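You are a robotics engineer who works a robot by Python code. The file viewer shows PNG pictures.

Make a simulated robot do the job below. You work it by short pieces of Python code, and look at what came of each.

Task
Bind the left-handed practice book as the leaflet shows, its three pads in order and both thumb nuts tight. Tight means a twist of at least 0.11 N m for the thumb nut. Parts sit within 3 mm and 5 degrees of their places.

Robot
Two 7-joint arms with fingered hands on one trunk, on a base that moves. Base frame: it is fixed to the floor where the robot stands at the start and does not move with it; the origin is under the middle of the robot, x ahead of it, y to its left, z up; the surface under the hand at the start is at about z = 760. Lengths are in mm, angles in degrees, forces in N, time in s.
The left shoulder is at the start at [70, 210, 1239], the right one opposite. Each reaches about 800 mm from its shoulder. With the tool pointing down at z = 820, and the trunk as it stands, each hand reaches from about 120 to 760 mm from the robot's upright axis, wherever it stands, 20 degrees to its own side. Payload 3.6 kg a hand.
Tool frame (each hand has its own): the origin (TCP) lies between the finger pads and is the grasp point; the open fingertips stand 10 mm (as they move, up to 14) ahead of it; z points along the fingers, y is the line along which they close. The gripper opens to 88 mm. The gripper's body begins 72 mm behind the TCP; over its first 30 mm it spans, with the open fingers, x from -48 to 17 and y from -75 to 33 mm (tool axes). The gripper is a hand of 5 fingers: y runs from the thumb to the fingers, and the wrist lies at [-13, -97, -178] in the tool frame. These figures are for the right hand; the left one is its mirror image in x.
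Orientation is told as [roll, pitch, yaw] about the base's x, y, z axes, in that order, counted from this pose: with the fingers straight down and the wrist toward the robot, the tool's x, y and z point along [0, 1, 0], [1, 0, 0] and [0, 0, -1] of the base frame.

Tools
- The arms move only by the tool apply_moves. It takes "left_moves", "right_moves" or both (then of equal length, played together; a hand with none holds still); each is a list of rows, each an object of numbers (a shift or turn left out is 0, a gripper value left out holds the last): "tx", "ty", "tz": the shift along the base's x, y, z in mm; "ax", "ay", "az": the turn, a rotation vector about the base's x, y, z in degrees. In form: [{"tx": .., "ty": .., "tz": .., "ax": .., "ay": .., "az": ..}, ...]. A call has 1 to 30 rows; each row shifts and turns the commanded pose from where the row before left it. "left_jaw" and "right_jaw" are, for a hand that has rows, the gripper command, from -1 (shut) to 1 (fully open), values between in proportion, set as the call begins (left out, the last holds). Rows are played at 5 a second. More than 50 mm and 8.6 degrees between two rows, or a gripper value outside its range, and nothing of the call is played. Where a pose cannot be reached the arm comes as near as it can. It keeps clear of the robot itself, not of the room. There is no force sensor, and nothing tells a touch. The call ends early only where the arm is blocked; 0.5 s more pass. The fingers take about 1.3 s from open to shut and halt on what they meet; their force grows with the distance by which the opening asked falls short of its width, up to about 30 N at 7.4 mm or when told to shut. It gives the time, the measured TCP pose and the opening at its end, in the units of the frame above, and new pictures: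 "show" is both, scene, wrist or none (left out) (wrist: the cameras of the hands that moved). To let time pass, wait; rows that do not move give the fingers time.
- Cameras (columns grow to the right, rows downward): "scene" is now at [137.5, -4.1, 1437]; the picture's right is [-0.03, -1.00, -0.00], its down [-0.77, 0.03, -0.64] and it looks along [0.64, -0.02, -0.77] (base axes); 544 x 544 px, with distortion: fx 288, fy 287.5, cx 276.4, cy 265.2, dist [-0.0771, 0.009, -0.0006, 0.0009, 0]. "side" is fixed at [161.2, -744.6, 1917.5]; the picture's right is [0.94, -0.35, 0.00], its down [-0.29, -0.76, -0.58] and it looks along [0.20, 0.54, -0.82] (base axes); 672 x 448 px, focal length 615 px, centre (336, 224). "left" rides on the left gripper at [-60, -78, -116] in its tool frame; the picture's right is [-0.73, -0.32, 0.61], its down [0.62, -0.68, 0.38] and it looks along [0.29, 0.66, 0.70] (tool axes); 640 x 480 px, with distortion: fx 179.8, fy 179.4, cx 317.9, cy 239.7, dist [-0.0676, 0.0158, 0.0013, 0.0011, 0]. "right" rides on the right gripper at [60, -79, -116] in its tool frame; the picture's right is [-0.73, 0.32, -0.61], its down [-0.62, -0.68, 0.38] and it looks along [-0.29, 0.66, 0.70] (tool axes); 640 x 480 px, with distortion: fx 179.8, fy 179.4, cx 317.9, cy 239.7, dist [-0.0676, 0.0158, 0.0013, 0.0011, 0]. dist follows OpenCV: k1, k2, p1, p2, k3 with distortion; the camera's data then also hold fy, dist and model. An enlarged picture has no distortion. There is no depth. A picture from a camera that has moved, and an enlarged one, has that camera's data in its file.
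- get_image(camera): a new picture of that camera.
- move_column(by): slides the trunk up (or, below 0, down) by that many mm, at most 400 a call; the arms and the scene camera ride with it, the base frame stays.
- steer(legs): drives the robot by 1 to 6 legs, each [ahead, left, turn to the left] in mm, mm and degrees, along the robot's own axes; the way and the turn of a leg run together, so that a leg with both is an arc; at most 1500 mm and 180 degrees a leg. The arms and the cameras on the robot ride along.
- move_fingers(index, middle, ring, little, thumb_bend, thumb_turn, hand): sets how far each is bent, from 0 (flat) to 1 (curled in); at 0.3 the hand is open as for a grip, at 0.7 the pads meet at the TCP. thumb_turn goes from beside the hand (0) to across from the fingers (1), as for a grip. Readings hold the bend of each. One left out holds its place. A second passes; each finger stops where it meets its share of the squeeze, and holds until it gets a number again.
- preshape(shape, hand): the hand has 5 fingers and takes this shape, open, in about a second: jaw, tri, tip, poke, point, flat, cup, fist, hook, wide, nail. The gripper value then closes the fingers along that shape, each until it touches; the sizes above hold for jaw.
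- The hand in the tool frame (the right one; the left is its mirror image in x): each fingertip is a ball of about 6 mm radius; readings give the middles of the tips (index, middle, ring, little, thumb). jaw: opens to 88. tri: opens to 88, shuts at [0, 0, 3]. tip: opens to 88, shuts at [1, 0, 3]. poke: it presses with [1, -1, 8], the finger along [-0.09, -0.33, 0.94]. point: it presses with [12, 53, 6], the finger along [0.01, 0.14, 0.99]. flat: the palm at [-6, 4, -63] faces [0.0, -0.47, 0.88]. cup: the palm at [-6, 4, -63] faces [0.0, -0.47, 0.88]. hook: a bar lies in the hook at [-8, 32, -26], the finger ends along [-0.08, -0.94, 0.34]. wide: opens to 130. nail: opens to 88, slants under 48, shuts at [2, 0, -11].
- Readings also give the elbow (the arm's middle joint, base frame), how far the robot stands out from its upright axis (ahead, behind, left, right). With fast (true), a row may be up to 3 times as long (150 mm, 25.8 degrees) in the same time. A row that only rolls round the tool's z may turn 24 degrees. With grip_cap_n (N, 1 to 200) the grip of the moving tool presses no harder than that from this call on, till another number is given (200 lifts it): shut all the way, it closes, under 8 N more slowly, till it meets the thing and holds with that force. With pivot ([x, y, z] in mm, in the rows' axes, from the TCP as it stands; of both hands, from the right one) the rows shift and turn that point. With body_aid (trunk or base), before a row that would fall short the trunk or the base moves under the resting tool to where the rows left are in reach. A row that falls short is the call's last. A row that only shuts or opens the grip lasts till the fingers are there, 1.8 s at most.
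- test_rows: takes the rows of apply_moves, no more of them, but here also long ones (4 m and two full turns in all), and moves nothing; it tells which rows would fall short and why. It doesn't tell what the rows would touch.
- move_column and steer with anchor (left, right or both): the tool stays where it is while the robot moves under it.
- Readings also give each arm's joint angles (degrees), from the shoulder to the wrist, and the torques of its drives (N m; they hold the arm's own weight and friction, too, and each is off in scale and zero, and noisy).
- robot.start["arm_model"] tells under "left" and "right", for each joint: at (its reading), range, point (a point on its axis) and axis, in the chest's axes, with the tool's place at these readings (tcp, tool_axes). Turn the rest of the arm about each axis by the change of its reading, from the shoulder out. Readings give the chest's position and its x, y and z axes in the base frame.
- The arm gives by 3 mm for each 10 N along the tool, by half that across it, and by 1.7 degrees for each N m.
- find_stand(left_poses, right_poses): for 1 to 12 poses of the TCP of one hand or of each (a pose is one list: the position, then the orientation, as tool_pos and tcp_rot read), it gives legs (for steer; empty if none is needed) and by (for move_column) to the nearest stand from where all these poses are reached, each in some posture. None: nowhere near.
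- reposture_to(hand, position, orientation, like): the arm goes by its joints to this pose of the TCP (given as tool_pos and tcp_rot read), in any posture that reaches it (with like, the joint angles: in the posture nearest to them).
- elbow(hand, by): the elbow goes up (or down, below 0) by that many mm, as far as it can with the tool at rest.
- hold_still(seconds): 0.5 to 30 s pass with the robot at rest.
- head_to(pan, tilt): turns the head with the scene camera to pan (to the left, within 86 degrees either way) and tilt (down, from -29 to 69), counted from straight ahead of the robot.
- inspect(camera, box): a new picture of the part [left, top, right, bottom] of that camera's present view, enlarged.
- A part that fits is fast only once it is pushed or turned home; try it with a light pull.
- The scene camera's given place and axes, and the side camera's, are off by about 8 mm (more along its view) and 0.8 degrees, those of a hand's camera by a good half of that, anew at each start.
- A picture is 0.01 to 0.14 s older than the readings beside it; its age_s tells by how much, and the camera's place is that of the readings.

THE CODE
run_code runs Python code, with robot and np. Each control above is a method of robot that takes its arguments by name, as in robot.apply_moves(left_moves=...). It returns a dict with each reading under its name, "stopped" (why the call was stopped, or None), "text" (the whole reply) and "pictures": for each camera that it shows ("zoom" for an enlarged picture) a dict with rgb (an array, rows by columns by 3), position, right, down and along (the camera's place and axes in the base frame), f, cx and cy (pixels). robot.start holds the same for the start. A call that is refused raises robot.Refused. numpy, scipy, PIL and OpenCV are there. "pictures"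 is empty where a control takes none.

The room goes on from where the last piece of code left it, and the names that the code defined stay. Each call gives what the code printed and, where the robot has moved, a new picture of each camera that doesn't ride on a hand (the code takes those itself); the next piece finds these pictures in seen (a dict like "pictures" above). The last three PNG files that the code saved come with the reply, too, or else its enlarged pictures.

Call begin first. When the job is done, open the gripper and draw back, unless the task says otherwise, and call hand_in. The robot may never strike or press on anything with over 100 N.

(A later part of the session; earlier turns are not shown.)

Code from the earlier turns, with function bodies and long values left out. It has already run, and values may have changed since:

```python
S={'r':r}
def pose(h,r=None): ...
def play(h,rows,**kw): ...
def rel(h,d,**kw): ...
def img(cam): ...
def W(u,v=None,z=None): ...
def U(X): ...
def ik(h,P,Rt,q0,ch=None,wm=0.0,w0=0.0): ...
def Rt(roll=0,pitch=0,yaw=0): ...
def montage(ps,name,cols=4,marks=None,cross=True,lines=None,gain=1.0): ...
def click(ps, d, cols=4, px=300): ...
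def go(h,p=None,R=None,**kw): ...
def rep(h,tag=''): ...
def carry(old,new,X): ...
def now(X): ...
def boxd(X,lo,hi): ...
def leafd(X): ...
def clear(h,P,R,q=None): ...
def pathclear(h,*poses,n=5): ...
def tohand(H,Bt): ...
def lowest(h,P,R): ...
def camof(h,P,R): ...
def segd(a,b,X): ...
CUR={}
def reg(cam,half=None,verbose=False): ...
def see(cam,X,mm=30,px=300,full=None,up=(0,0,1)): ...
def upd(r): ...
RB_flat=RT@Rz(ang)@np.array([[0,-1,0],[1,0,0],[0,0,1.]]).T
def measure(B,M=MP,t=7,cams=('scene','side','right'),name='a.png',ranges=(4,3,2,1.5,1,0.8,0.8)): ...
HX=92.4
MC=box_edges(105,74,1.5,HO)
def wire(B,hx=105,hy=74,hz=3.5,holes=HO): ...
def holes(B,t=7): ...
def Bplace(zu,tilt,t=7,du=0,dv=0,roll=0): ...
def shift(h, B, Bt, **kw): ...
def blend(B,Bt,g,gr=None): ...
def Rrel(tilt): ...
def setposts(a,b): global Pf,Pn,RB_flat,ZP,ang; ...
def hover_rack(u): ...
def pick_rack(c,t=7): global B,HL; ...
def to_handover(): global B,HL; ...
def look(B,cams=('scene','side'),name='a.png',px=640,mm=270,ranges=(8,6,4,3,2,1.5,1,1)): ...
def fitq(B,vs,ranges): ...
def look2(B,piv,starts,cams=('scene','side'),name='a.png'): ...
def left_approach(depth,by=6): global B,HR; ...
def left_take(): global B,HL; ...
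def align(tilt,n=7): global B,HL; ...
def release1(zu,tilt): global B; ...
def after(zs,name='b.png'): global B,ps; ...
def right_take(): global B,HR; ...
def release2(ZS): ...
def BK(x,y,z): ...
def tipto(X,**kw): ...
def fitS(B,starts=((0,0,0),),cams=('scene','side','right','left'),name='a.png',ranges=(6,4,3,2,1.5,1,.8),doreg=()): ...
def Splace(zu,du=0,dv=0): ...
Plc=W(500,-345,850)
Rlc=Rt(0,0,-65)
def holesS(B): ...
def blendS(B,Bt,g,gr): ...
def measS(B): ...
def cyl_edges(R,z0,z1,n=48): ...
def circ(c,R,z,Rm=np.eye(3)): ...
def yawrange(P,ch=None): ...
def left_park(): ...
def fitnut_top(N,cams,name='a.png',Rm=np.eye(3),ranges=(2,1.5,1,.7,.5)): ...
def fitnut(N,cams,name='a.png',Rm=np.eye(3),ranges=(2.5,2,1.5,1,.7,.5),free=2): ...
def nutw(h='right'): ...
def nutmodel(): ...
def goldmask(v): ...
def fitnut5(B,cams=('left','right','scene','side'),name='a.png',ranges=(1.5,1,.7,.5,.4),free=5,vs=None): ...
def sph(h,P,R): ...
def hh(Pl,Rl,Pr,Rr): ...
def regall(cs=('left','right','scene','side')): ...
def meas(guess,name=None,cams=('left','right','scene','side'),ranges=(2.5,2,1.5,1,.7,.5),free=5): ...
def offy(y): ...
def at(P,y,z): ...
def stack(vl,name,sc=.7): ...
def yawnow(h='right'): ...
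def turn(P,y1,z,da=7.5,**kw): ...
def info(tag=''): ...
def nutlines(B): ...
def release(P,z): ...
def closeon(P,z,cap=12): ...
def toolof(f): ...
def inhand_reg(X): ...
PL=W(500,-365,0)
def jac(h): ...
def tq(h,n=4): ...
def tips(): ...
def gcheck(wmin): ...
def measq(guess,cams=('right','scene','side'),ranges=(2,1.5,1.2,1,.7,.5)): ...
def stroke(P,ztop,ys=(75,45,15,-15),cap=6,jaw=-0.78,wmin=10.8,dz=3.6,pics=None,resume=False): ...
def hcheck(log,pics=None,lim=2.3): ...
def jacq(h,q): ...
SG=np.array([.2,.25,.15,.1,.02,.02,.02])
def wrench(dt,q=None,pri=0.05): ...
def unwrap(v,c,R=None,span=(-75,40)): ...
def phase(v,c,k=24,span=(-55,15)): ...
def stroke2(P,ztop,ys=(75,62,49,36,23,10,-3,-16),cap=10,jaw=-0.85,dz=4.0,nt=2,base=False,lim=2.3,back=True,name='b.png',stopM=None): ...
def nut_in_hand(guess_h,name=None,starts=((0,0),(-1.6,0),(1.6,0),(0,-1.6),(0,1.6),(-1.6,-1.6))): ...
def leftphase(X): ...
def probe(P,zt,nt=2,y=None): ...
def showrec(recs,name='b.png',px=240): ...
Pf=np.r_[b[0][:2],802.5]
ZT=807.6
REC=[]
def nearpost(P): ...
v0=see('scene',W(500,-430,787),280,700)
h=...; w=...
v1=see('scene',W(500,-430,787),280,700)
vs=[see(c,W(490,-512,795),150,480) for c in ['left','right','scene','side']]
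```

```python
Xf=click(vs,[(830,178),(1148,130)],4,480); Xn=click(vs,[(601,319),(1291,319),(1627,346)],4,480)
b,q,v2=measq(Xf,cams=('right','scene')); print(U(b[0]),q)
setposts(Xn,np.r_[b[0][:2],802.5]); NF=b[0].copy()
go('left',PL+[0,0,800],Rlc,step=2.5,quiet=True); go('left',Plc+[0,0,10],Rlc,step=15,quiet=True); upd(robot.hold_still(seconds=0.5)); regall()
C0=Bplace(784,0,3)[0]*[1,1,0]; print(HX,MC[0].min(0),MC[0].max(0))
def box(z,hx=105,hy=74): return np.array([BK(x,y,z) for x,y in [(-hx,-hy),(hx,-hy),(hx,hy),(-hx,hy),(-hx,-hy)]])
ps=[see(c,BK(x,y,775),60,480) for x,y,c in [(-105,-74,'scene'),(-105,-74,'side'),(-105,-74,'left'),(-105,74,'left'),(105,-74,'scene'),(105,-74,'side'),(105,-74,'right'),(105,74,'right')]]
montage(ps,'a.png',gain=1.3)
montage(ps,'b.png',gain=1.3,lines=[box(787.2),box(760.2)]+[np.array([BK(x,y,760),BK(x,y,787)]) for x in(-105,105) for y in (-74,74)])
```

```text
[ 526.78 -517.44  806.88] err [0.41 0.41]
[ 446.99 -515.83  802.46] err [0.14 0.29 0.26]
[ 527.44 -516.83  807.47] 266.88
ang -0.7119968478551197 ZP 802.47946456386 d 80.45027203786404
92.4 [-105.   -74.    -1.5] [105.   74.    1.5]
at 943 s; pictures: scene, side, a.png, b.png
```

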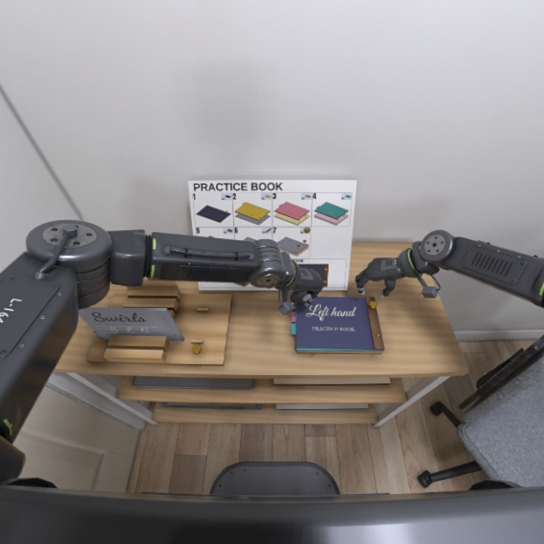

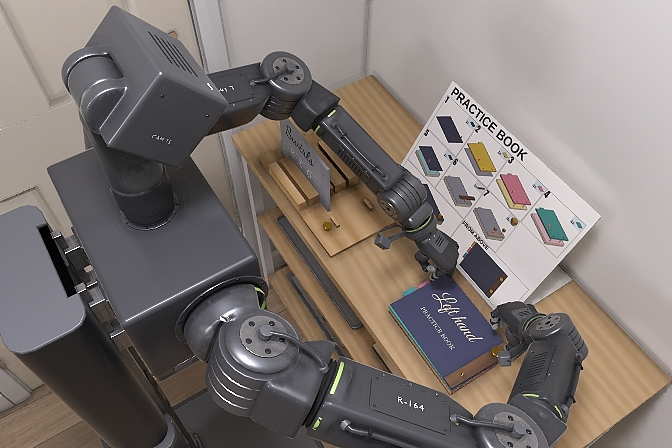

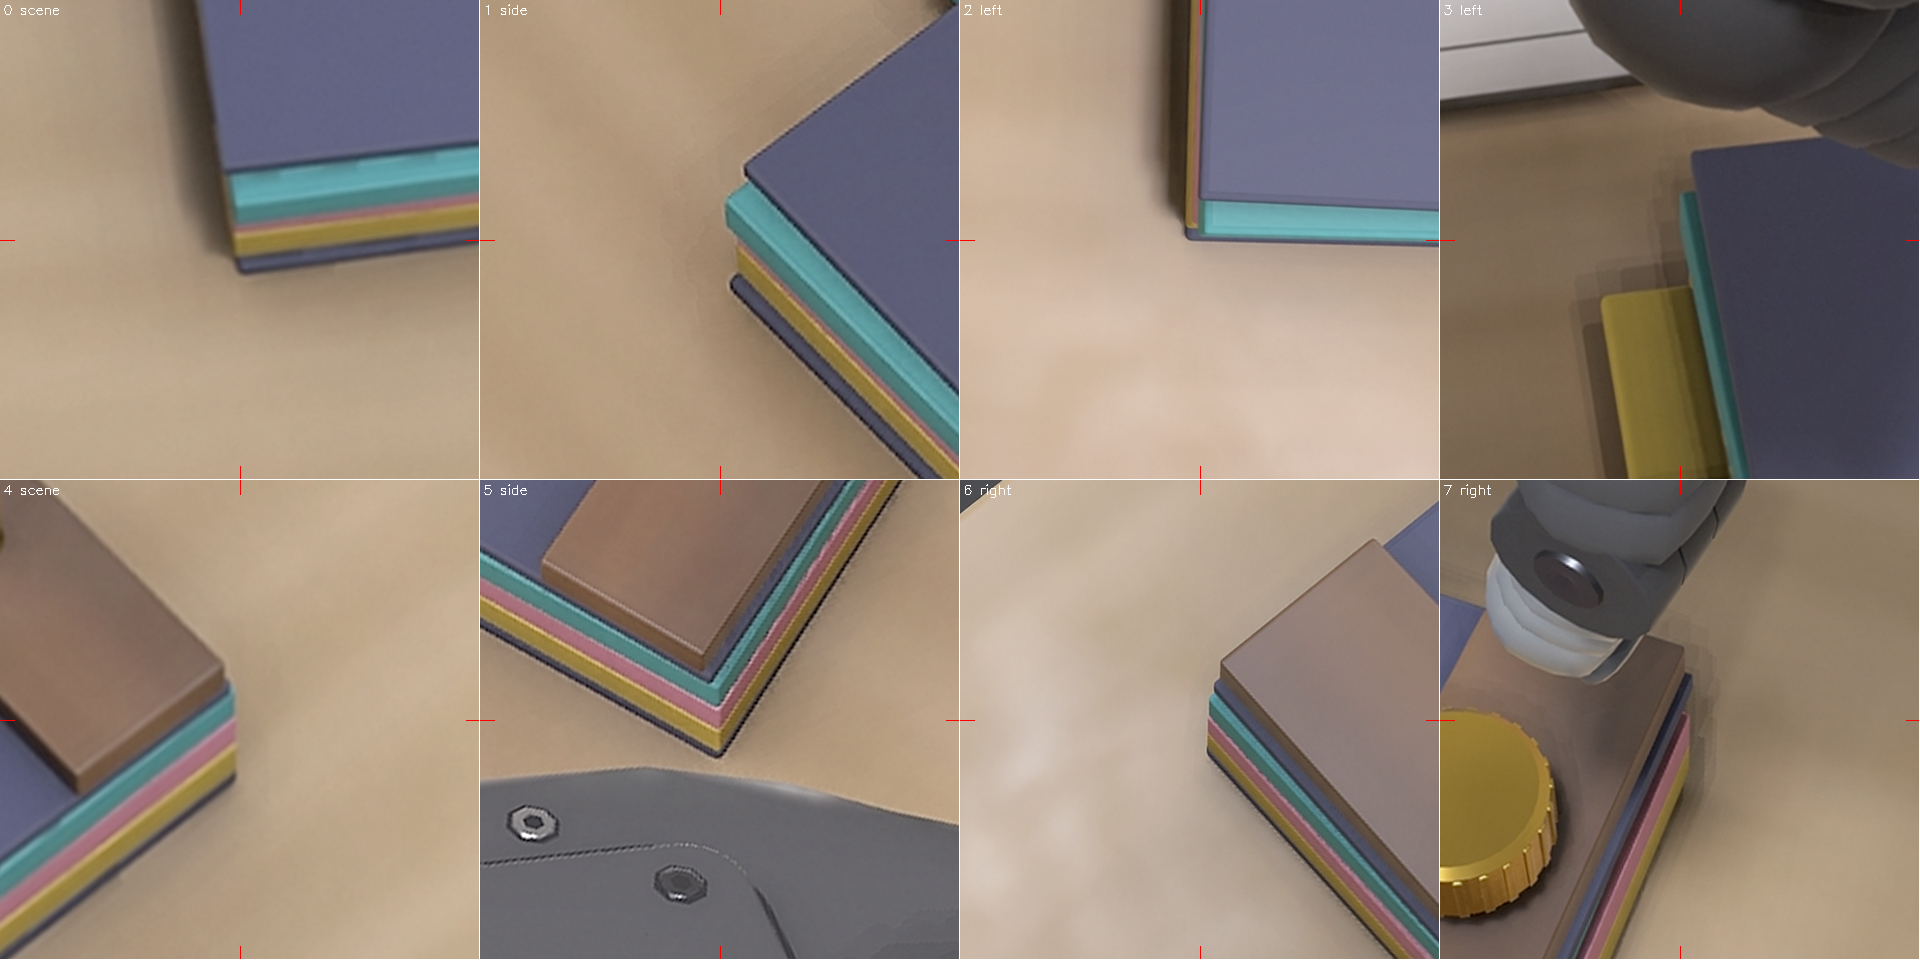

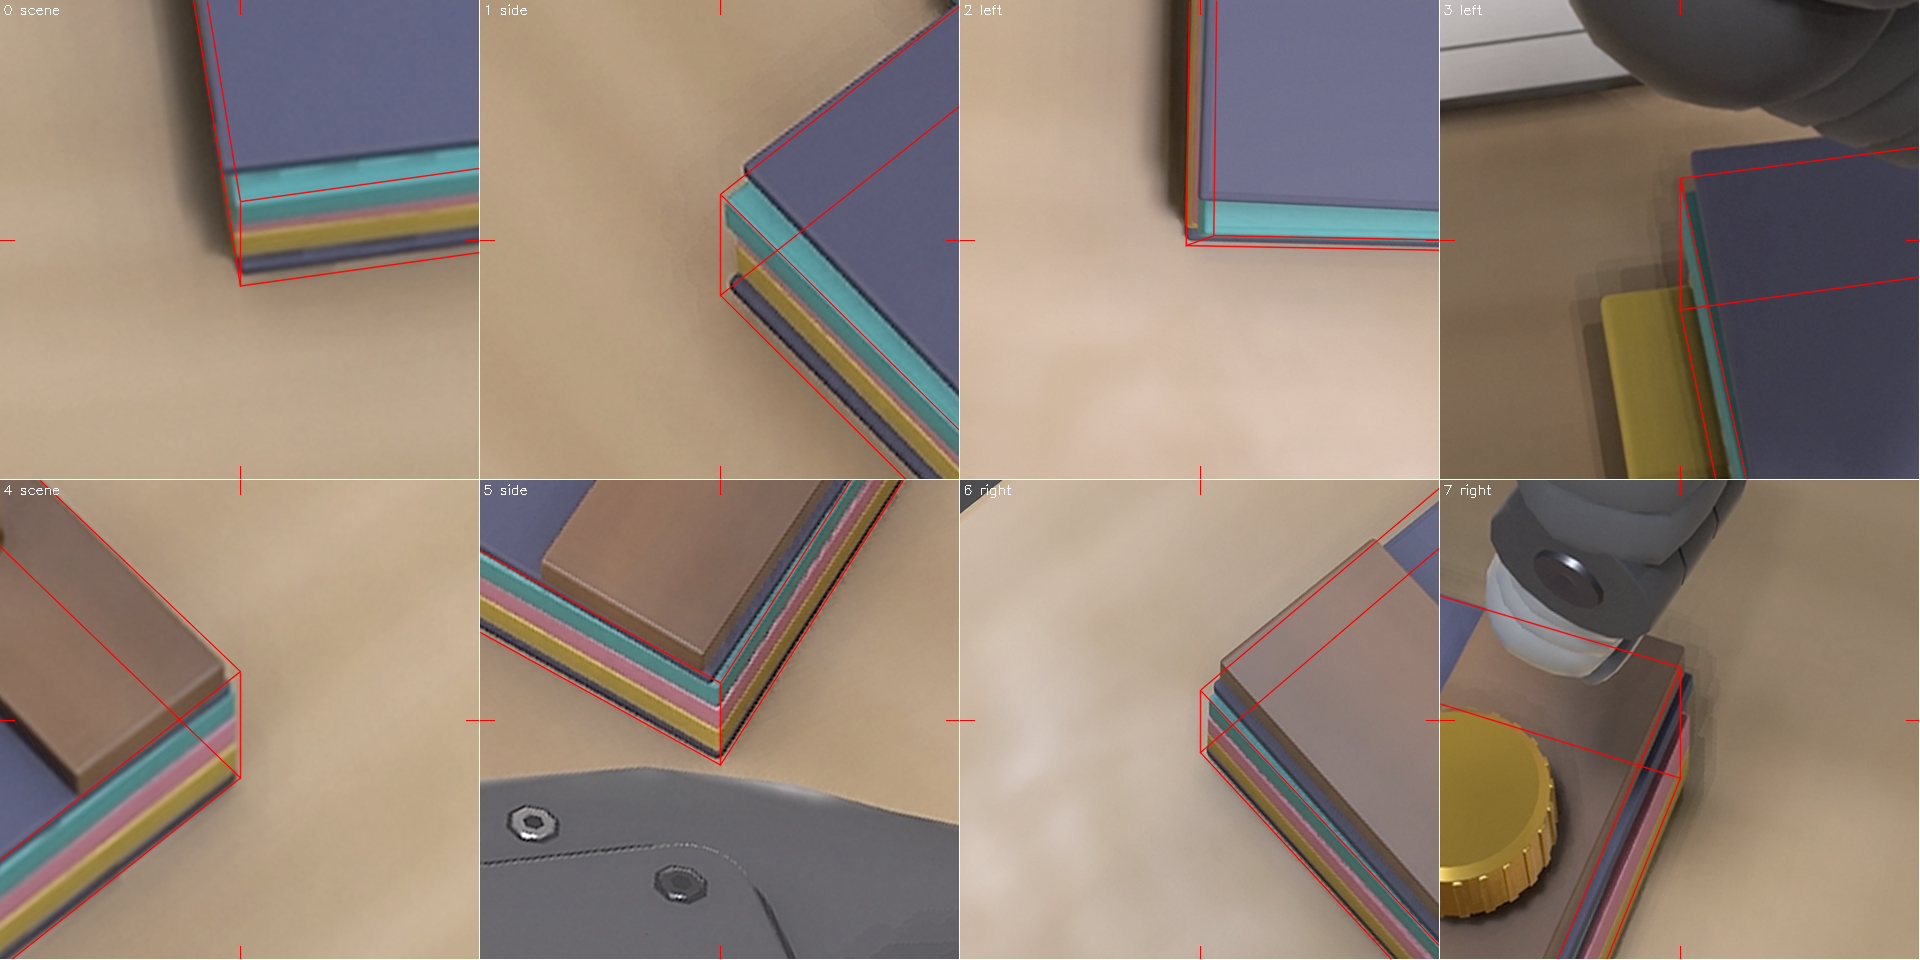

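```python
def corner(cams=('left','side','scene'),X=None,mm=36,px=360):
    X=BK(-105,-74,778) if X is None else X; return [see(c,X,mm,px) for c in cams]
PQ=BK(-85,10,0); print(U(PQ))
go('left',PQ+[0,0,805],Rlc,step=15,quiet=True); t0=tq('left',2)
go('left',PQ+[0,0,796],Rlc,step=2,quiet=True); t=tq('left',2); J=jac('left'); print('Fz',J[2]@(t-t0)/(J[2]@J[2]))
rows=[corner()]
for i in range(3):
    rel('left',RB_flat@[0,-1.5,0],step=.75,quiet=True); upd(robot.hold_still(seconds=0.5)); rep('left'); rows.append(corner())
montage([r[k] for k in range(3) for r in rows],'a.png',cols=4,gain=1.3)
```

```text
[ 499.42 -339.07    0.  ]
Fz -1.759018440465964
 meas [ 501.09 -335.92  795.3 ] cmd [ 497.92 -339.05  796.  ] d [ 3.17  3.13 -0.7 ] rot [0.09 0.04 0.3 ] q [69.5, 11.4, -111.6, 74.1, 67.1, -24.1, 12.0] 949.6
 meas [ 499.58 -336.32  796.9 ] cmd [ 496.42 -339.03  796.  ] d [3.16 2.71 0.9 ] rot [-0.  -0.   0.3] q [69.4, 11.6, -111.5, 74.5, 66.4, -24.2, 12.7] 950.8
 meas [ 498.91 -337.1   795.9 ] cmd [ 494.92 -339.01  796.  ] d [ 3.99  1.91 -0.1 ] rot [-0.  -0.   0.3] q [69.3, 11.5, -111.4, 74.6, 65.9, -24.3, 13.2] 952.0
at 952 s; pictures: scene, side, a.png
```

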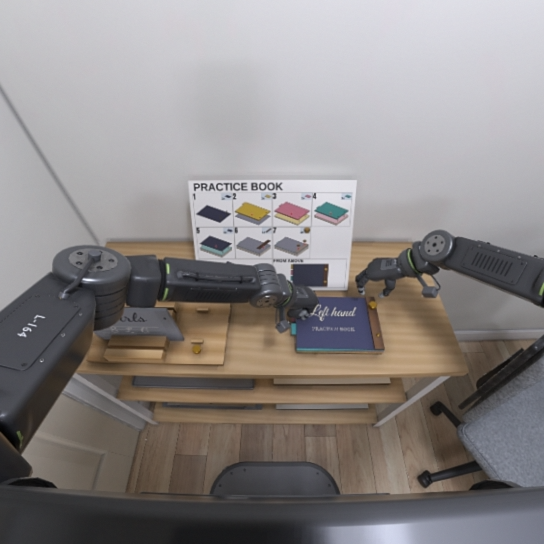

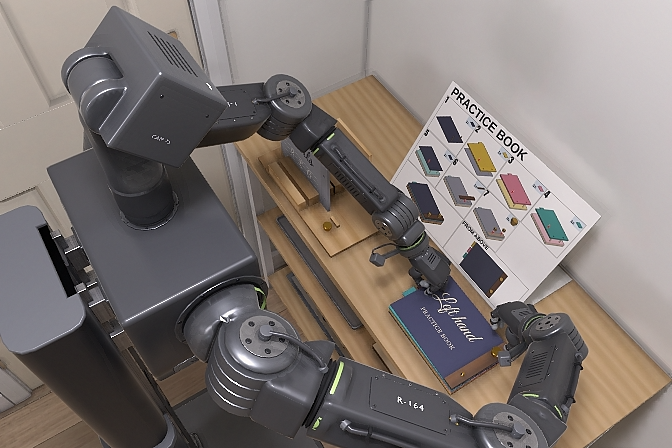

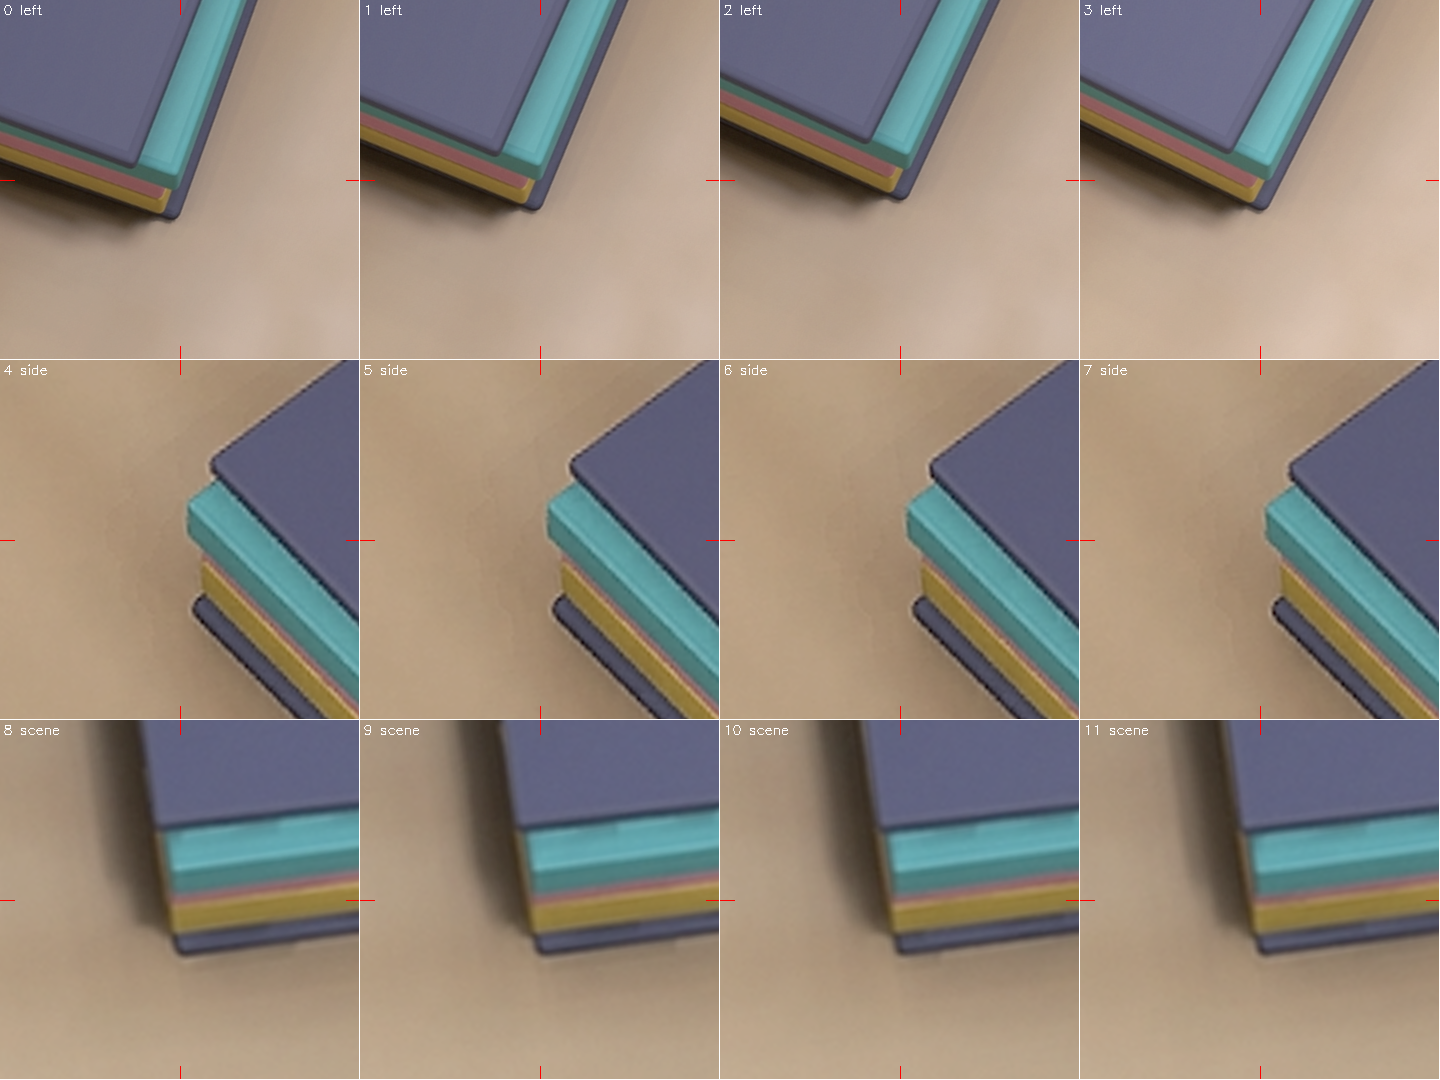

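```python
rel('left',[0,0,-1.2],quiet=True)
rows=[rows[0]]
for i in range(3):
    rel('left',RB_flat@[0,-1.3,0],step=.65,quiet=True); t=tq('left',2); rep('left'); print(np.linalg.lstsq((J[:3].T/SG[:,None]),(t-t0)/SG,rcond=None)[0].round(1)); rows.append(corner())
montage([r[k] for k in range(3) for r in rows],'a.png',cols=4,gain=1.3)
```

```text
meas [ 496.67 -336.54  796.7 ] cmd [ 493.62 -339.    794.8 ] d [3.05 2.45 1.9 ] rot [-0.  -0.   0.3] q [69.2, 11.7, -111.4, 74.9, 65.3, -24.3, 13.5] 954.4
[-1.5 -0.1 -5.4]
 meas [ 497.04 -337.74  794.7 ] cmd [ 492.32 -338.98  794.8 ] d [ 4.72  1.24 -0.1 ] rot [-0.  -0.   0.2] q [69.0, 11.8, -111.3, 75.2, 64.7, -24.4, 13.9] 956.0
[-1.2  0.1 -3.9]
 meas [ 494.19 -335.73  794.8 ] cmd [ 491.02 -338.97  794.8 ] d [ 3.17  3.24 -0.  ] rot [-0.  -0.   0.3] q [69.0, 12.0, -111.2, 75.7, 64.3, -24.6, 14.4] 958.0
[ 0.6 -1.2 -5.8]
at 958 s; pictures: scene, side, a.png
```

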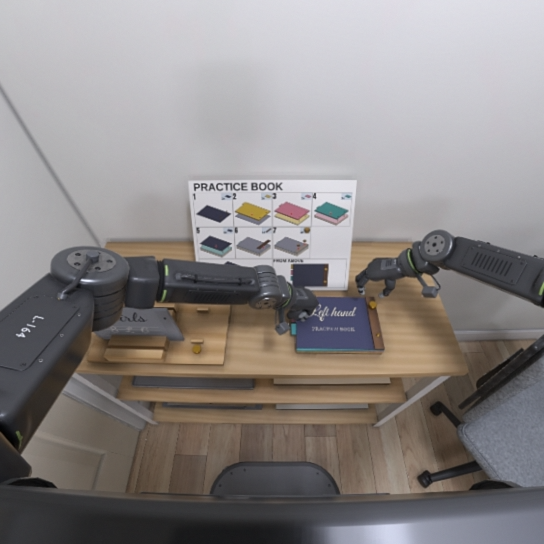

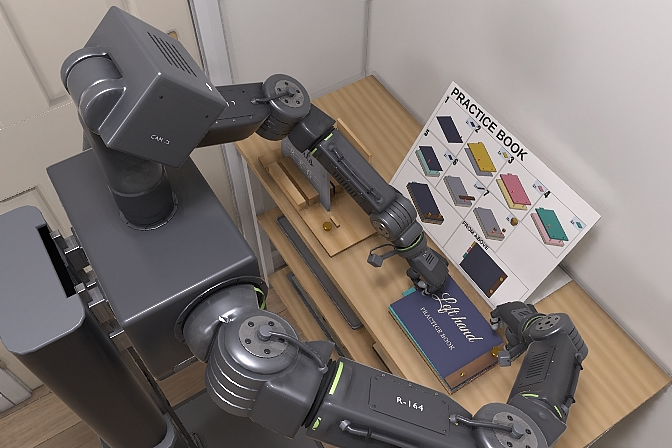

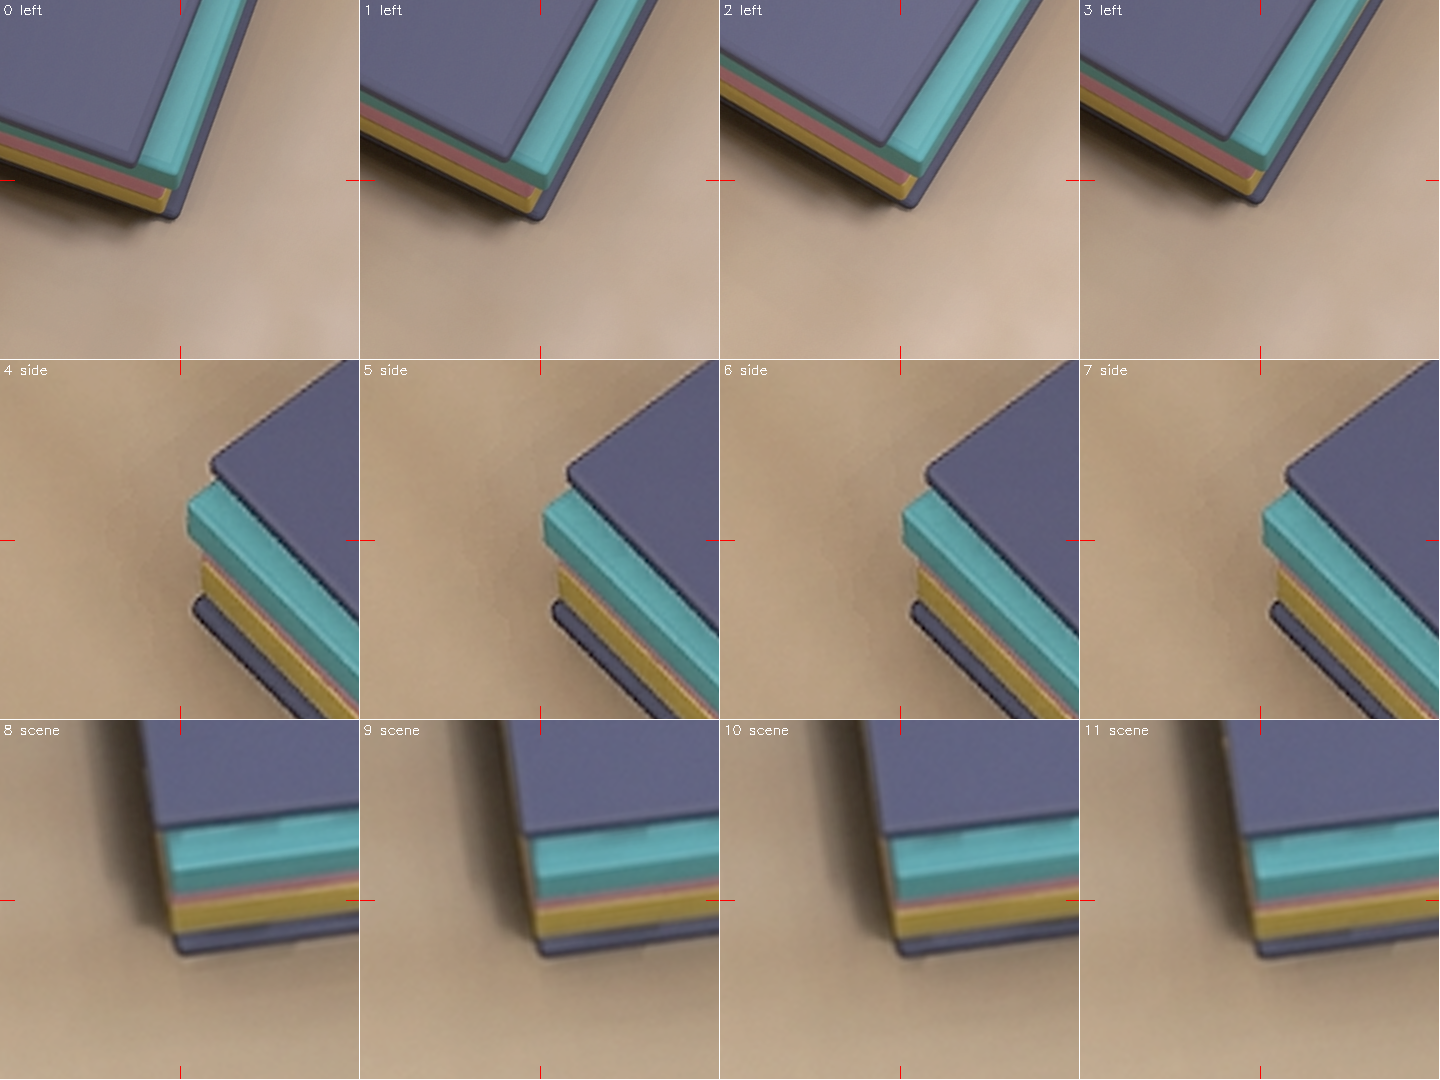

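```python
rel('left',[0,0,12],step=4,quiet=True)
for Rm_,nm in [(Rt(0,-15,0),'p-15'),(Rt(0,-20,-20),'p-20y-20'),(Rt(0,-25,-10),'p-25'),(Rt(0,-15,-30),'y-30')]:
    tip=np.array([-1.8,0.5,3.0]); P=BK(-80,88,786)-Rm_@tip
    q,e,mg=ik('left',P,Rm_,np.array(S['r']['left_joint angles']),wm=1,w0=0.05)
    print(nm,U(P),{k:v for k,v in clear('left',P,Rm_,q).items() if v[0]<80},q.round(0),round(mg))
regall(); montage([see(c,BK(-80,74,780),110,600) for c in ['left','right','side']],'a.png',gain=1.3,lines=[box(787.2)])
```

```text
p-15 [ 576.09 -343.24  788.77] {'table': (57, 7), 'leaf': (15, 7)} [  56.   -3. -101.   59.    5.  -61.   98.] 20
p-20y-20 [ 576.56 -342.84  788.65] {'table': (59, 7), 'rack': (70, 'fa0.8'), 'leaf': (17, 7)} [ 46.   6. -84.  66. -11. -42.  79.] 29
p-25 [ 575.97 -342.97  788.51] {'table': (55, 6), 'leaf': (22, 7)} [ 50.   3. -96.  63. -16. -54.  99.] 26
y-30 [ 577.16 -342.85  788.77] {'table': (57, 7), 'rack': (65, 'fa0.8'), 'leaf': (12, 9)} [ 47.   8. -81.  64.   7. -34.  57.] 31
left no reg 2
at 959 s; pictures: scene, side, a.png
```

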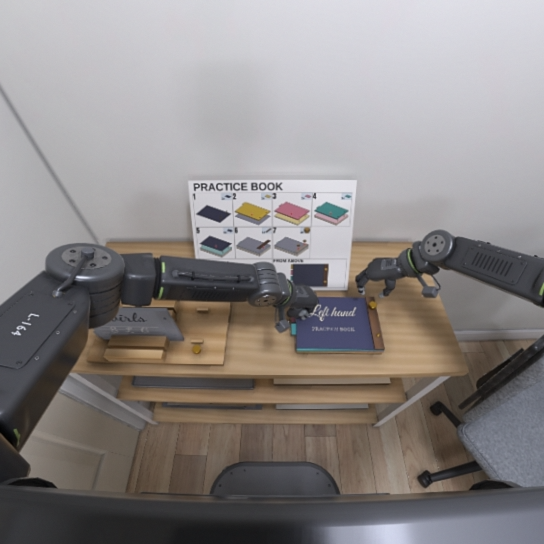

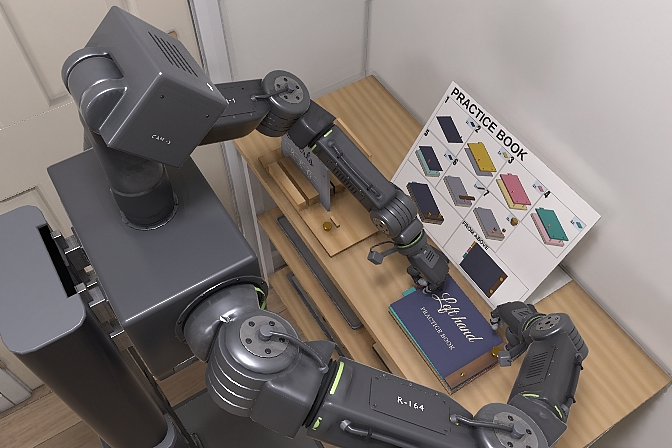

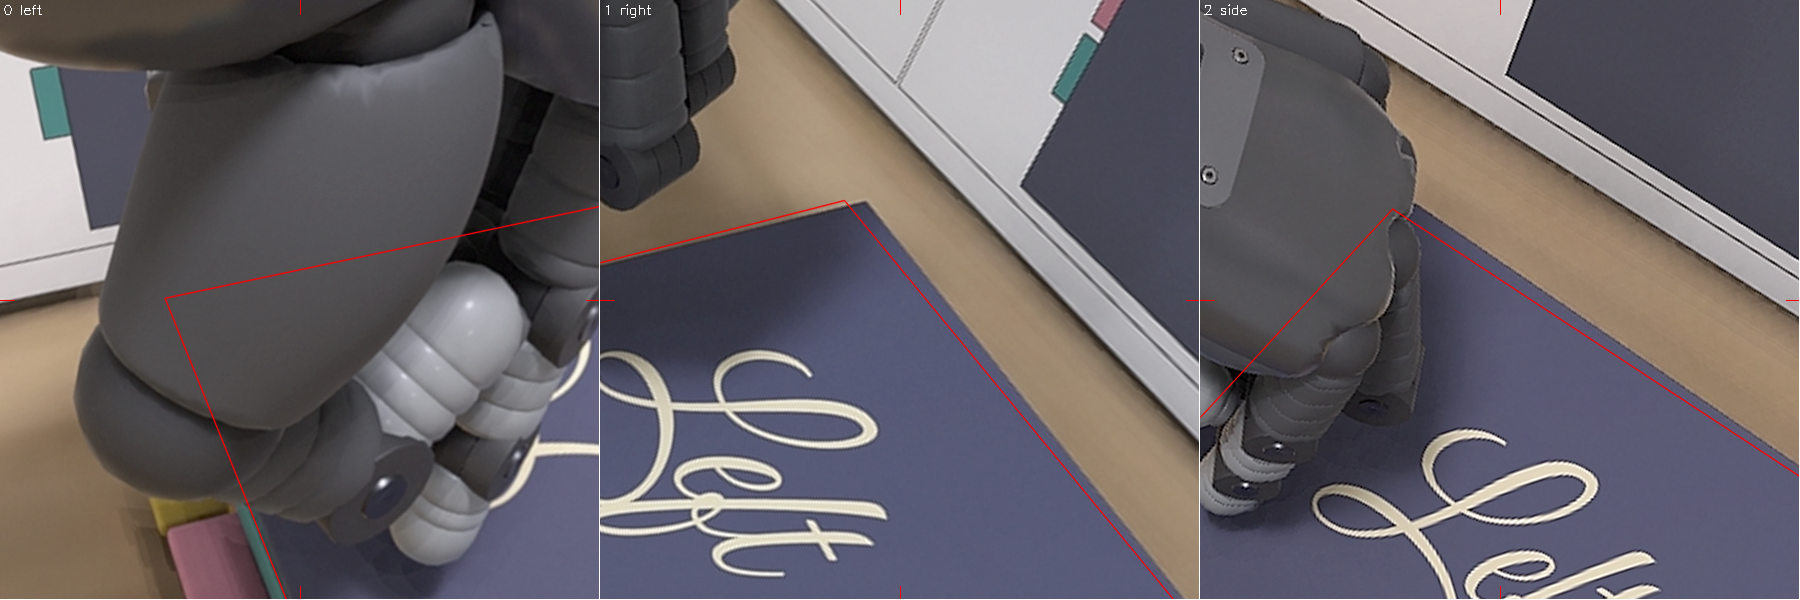

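```python
Rp=Rt(0,-20,-20); tipL=np.array([-1.8,0.5,3.0])
def tipto(X,**kw): go('left',X-Rp@tipL,Rp,quiet=True,**kw)
go('left',W(510,-340,830),Rt(0,-10,-40),step=20,quiet=True)
tipto(BK(-80,70,815),step=20); tipto(BK(-80,85,800),step=8); upd(robot.hold_still(seconds=0.5)); rep('left'); regall()
ps=[see(c,BK(-80,85,797),50,480) for c in ['left','right','scene','side']]
montage(ps,'a.png',gain=1.3,lines=[box(787.2)],marks=[BK(-80,85,800)])
```

```text
meas [ 575.18 -341.02  800.9 ] cmd [ 573.56 -342.8   802.65] d [ 1.61  1.78 -1.75] rot [-0.16 -0.16  0.37] q [44.5, 8.0, -81.6, 69.7, -10.2, -44.0, 75.5] 963.8
left no reg 2
at 964 s; pictures: scene, side, a.png
```

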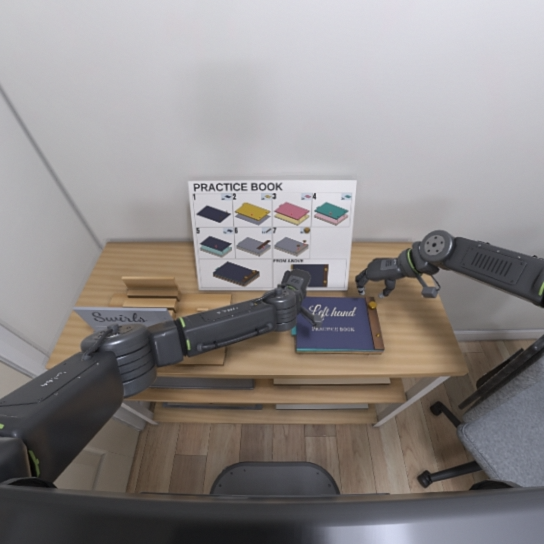

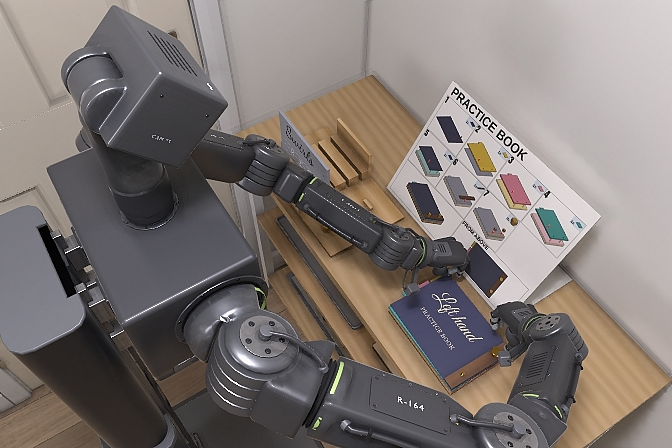

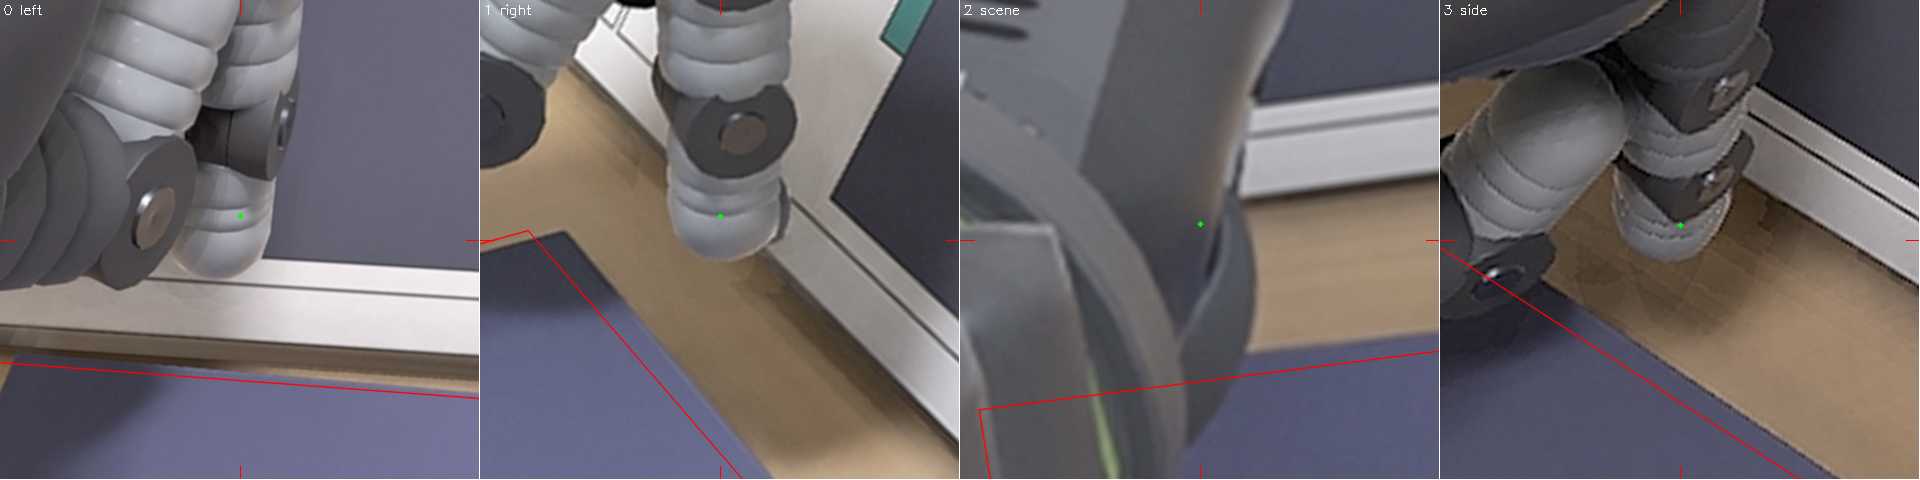

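```python
tipto(BK(-80,85.5,787),step=4); t0=tq('left',2); J=jac('left')
def c2(): reg('scene'); return corner(('side','scene'))+[see('right',BK(-80,78,787),36,360)]
rows=[c2()]
for yy in (82.5,80.5,79,77.5):
    tipto(BK(-80,yy,787),step=.8); t=tq('left',2); print(yy,U(pose('left')[0]),U(np.linalg.lstsq((J[:3].T/SG[:,None]),(t-t0)/SG,rcond=None)[0]).round(1)); rows.append(c2())
montage([r[k] for k in range(3) for r in rows],'a.png',cols=5,gain=1.3)
```

```text
82.5 [ 573.24 -340.52  789.2 ] [ 0.4 -0.2 -0.1]
80.5 [ 571.87 -339.73  787.7 ] [ 0.2 -0.2 -0.5]
79 [ 570.36 -339.11  788.4 ] [ 0.8 -1.1 -1.1]
77.5 [ 568.79 -340.32  788.3 ] [-1.5 -0.5 -0.3]
at 974 s; pictures: scene, side, a.png
```

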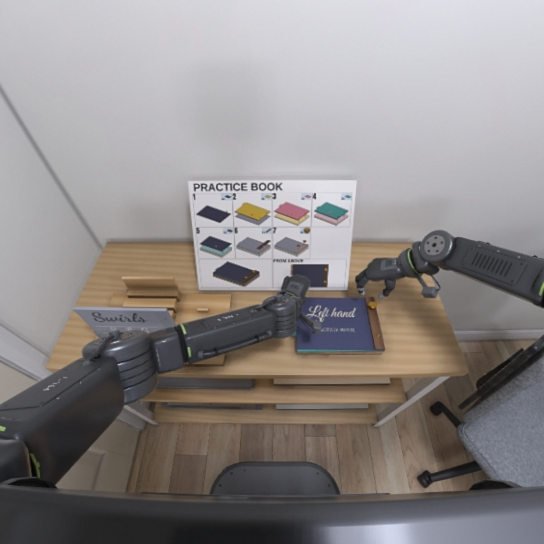

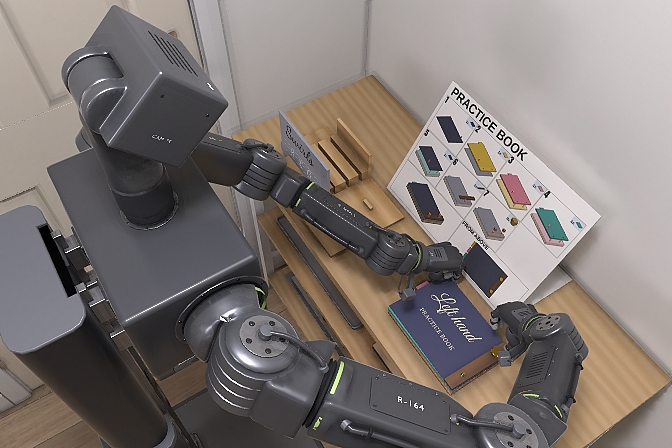

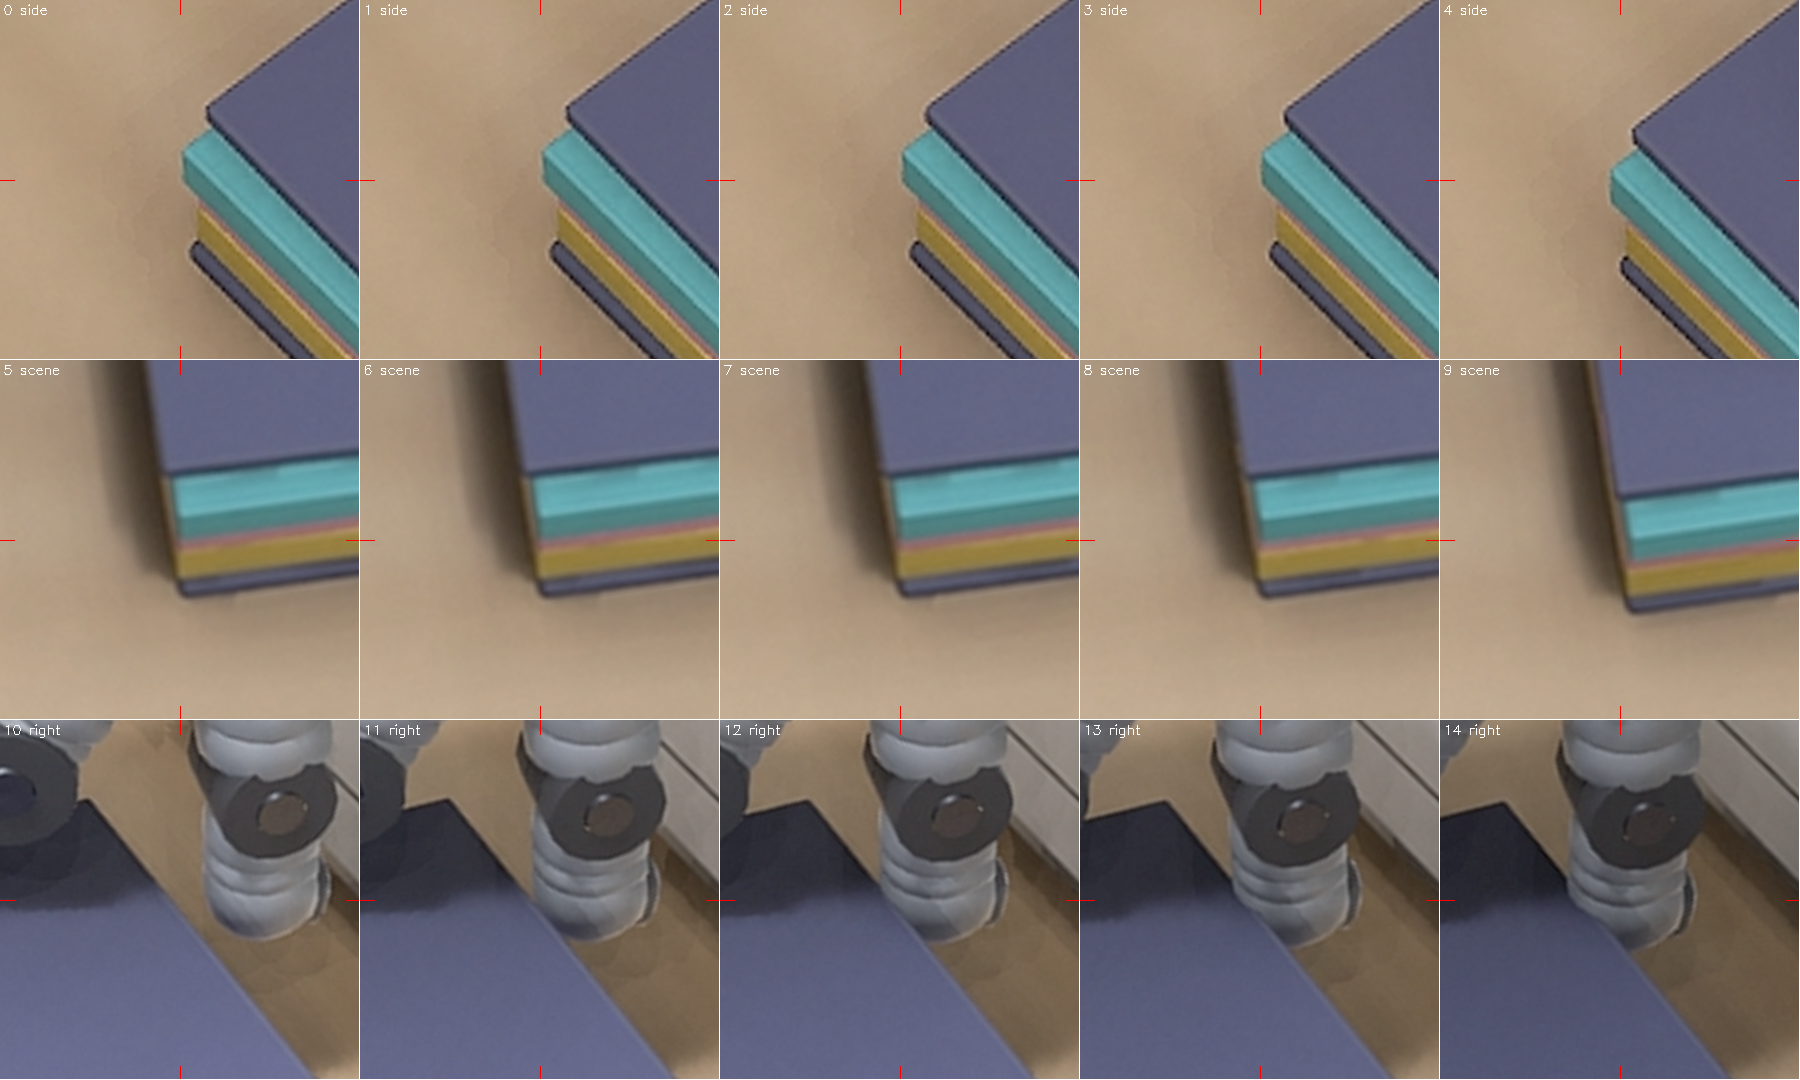

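```python
tipto(BK(-80,83,788),step=2); tipto(BK(-80,83,810),step=8); tipto(BK(-80,50,830),step=15)
go('left',W(450,-300,835),Rt(0,0,-65),step=20,quiet=True)
go('right',W(440,-560,850),Rt(0,0,45),step=25,quiet=True); upd(robot.hold_still(seconds=0.5)); regall()
print({k:v.round(2) for k,v in CUR.items()}); print(U(img('left')['position']),U(img('right')['position']))
psA=[see(c,BK(-105,-74,774),44,480) for c in ['left','right','scene','side']]
psB=[see(c,BK(105,-74,776),44,480) for c in ['left','right','scene','side']]
montage(psA+psB,'a.png',gain=1.4)
```

```text
left no reg 6
{'left': array([0., 0., 0., 0., 0., 0.]), 'right': array([ 0.13,  0.14, -0.12, -0.85, -0.11,  1.14]), 'scene': array([-0.03,  0.  ,  0.01,  0.23, -0.31,  0.27]), 'side': array([-0.  ,  0.  , -0.  ,  0.  ,  0.01,  0.  ])}
[ 365.18 -251.06  951.2 ] [ 341.02 -571.14  971.2 ]
at 983 s; pictures: scene, side, a.png
```

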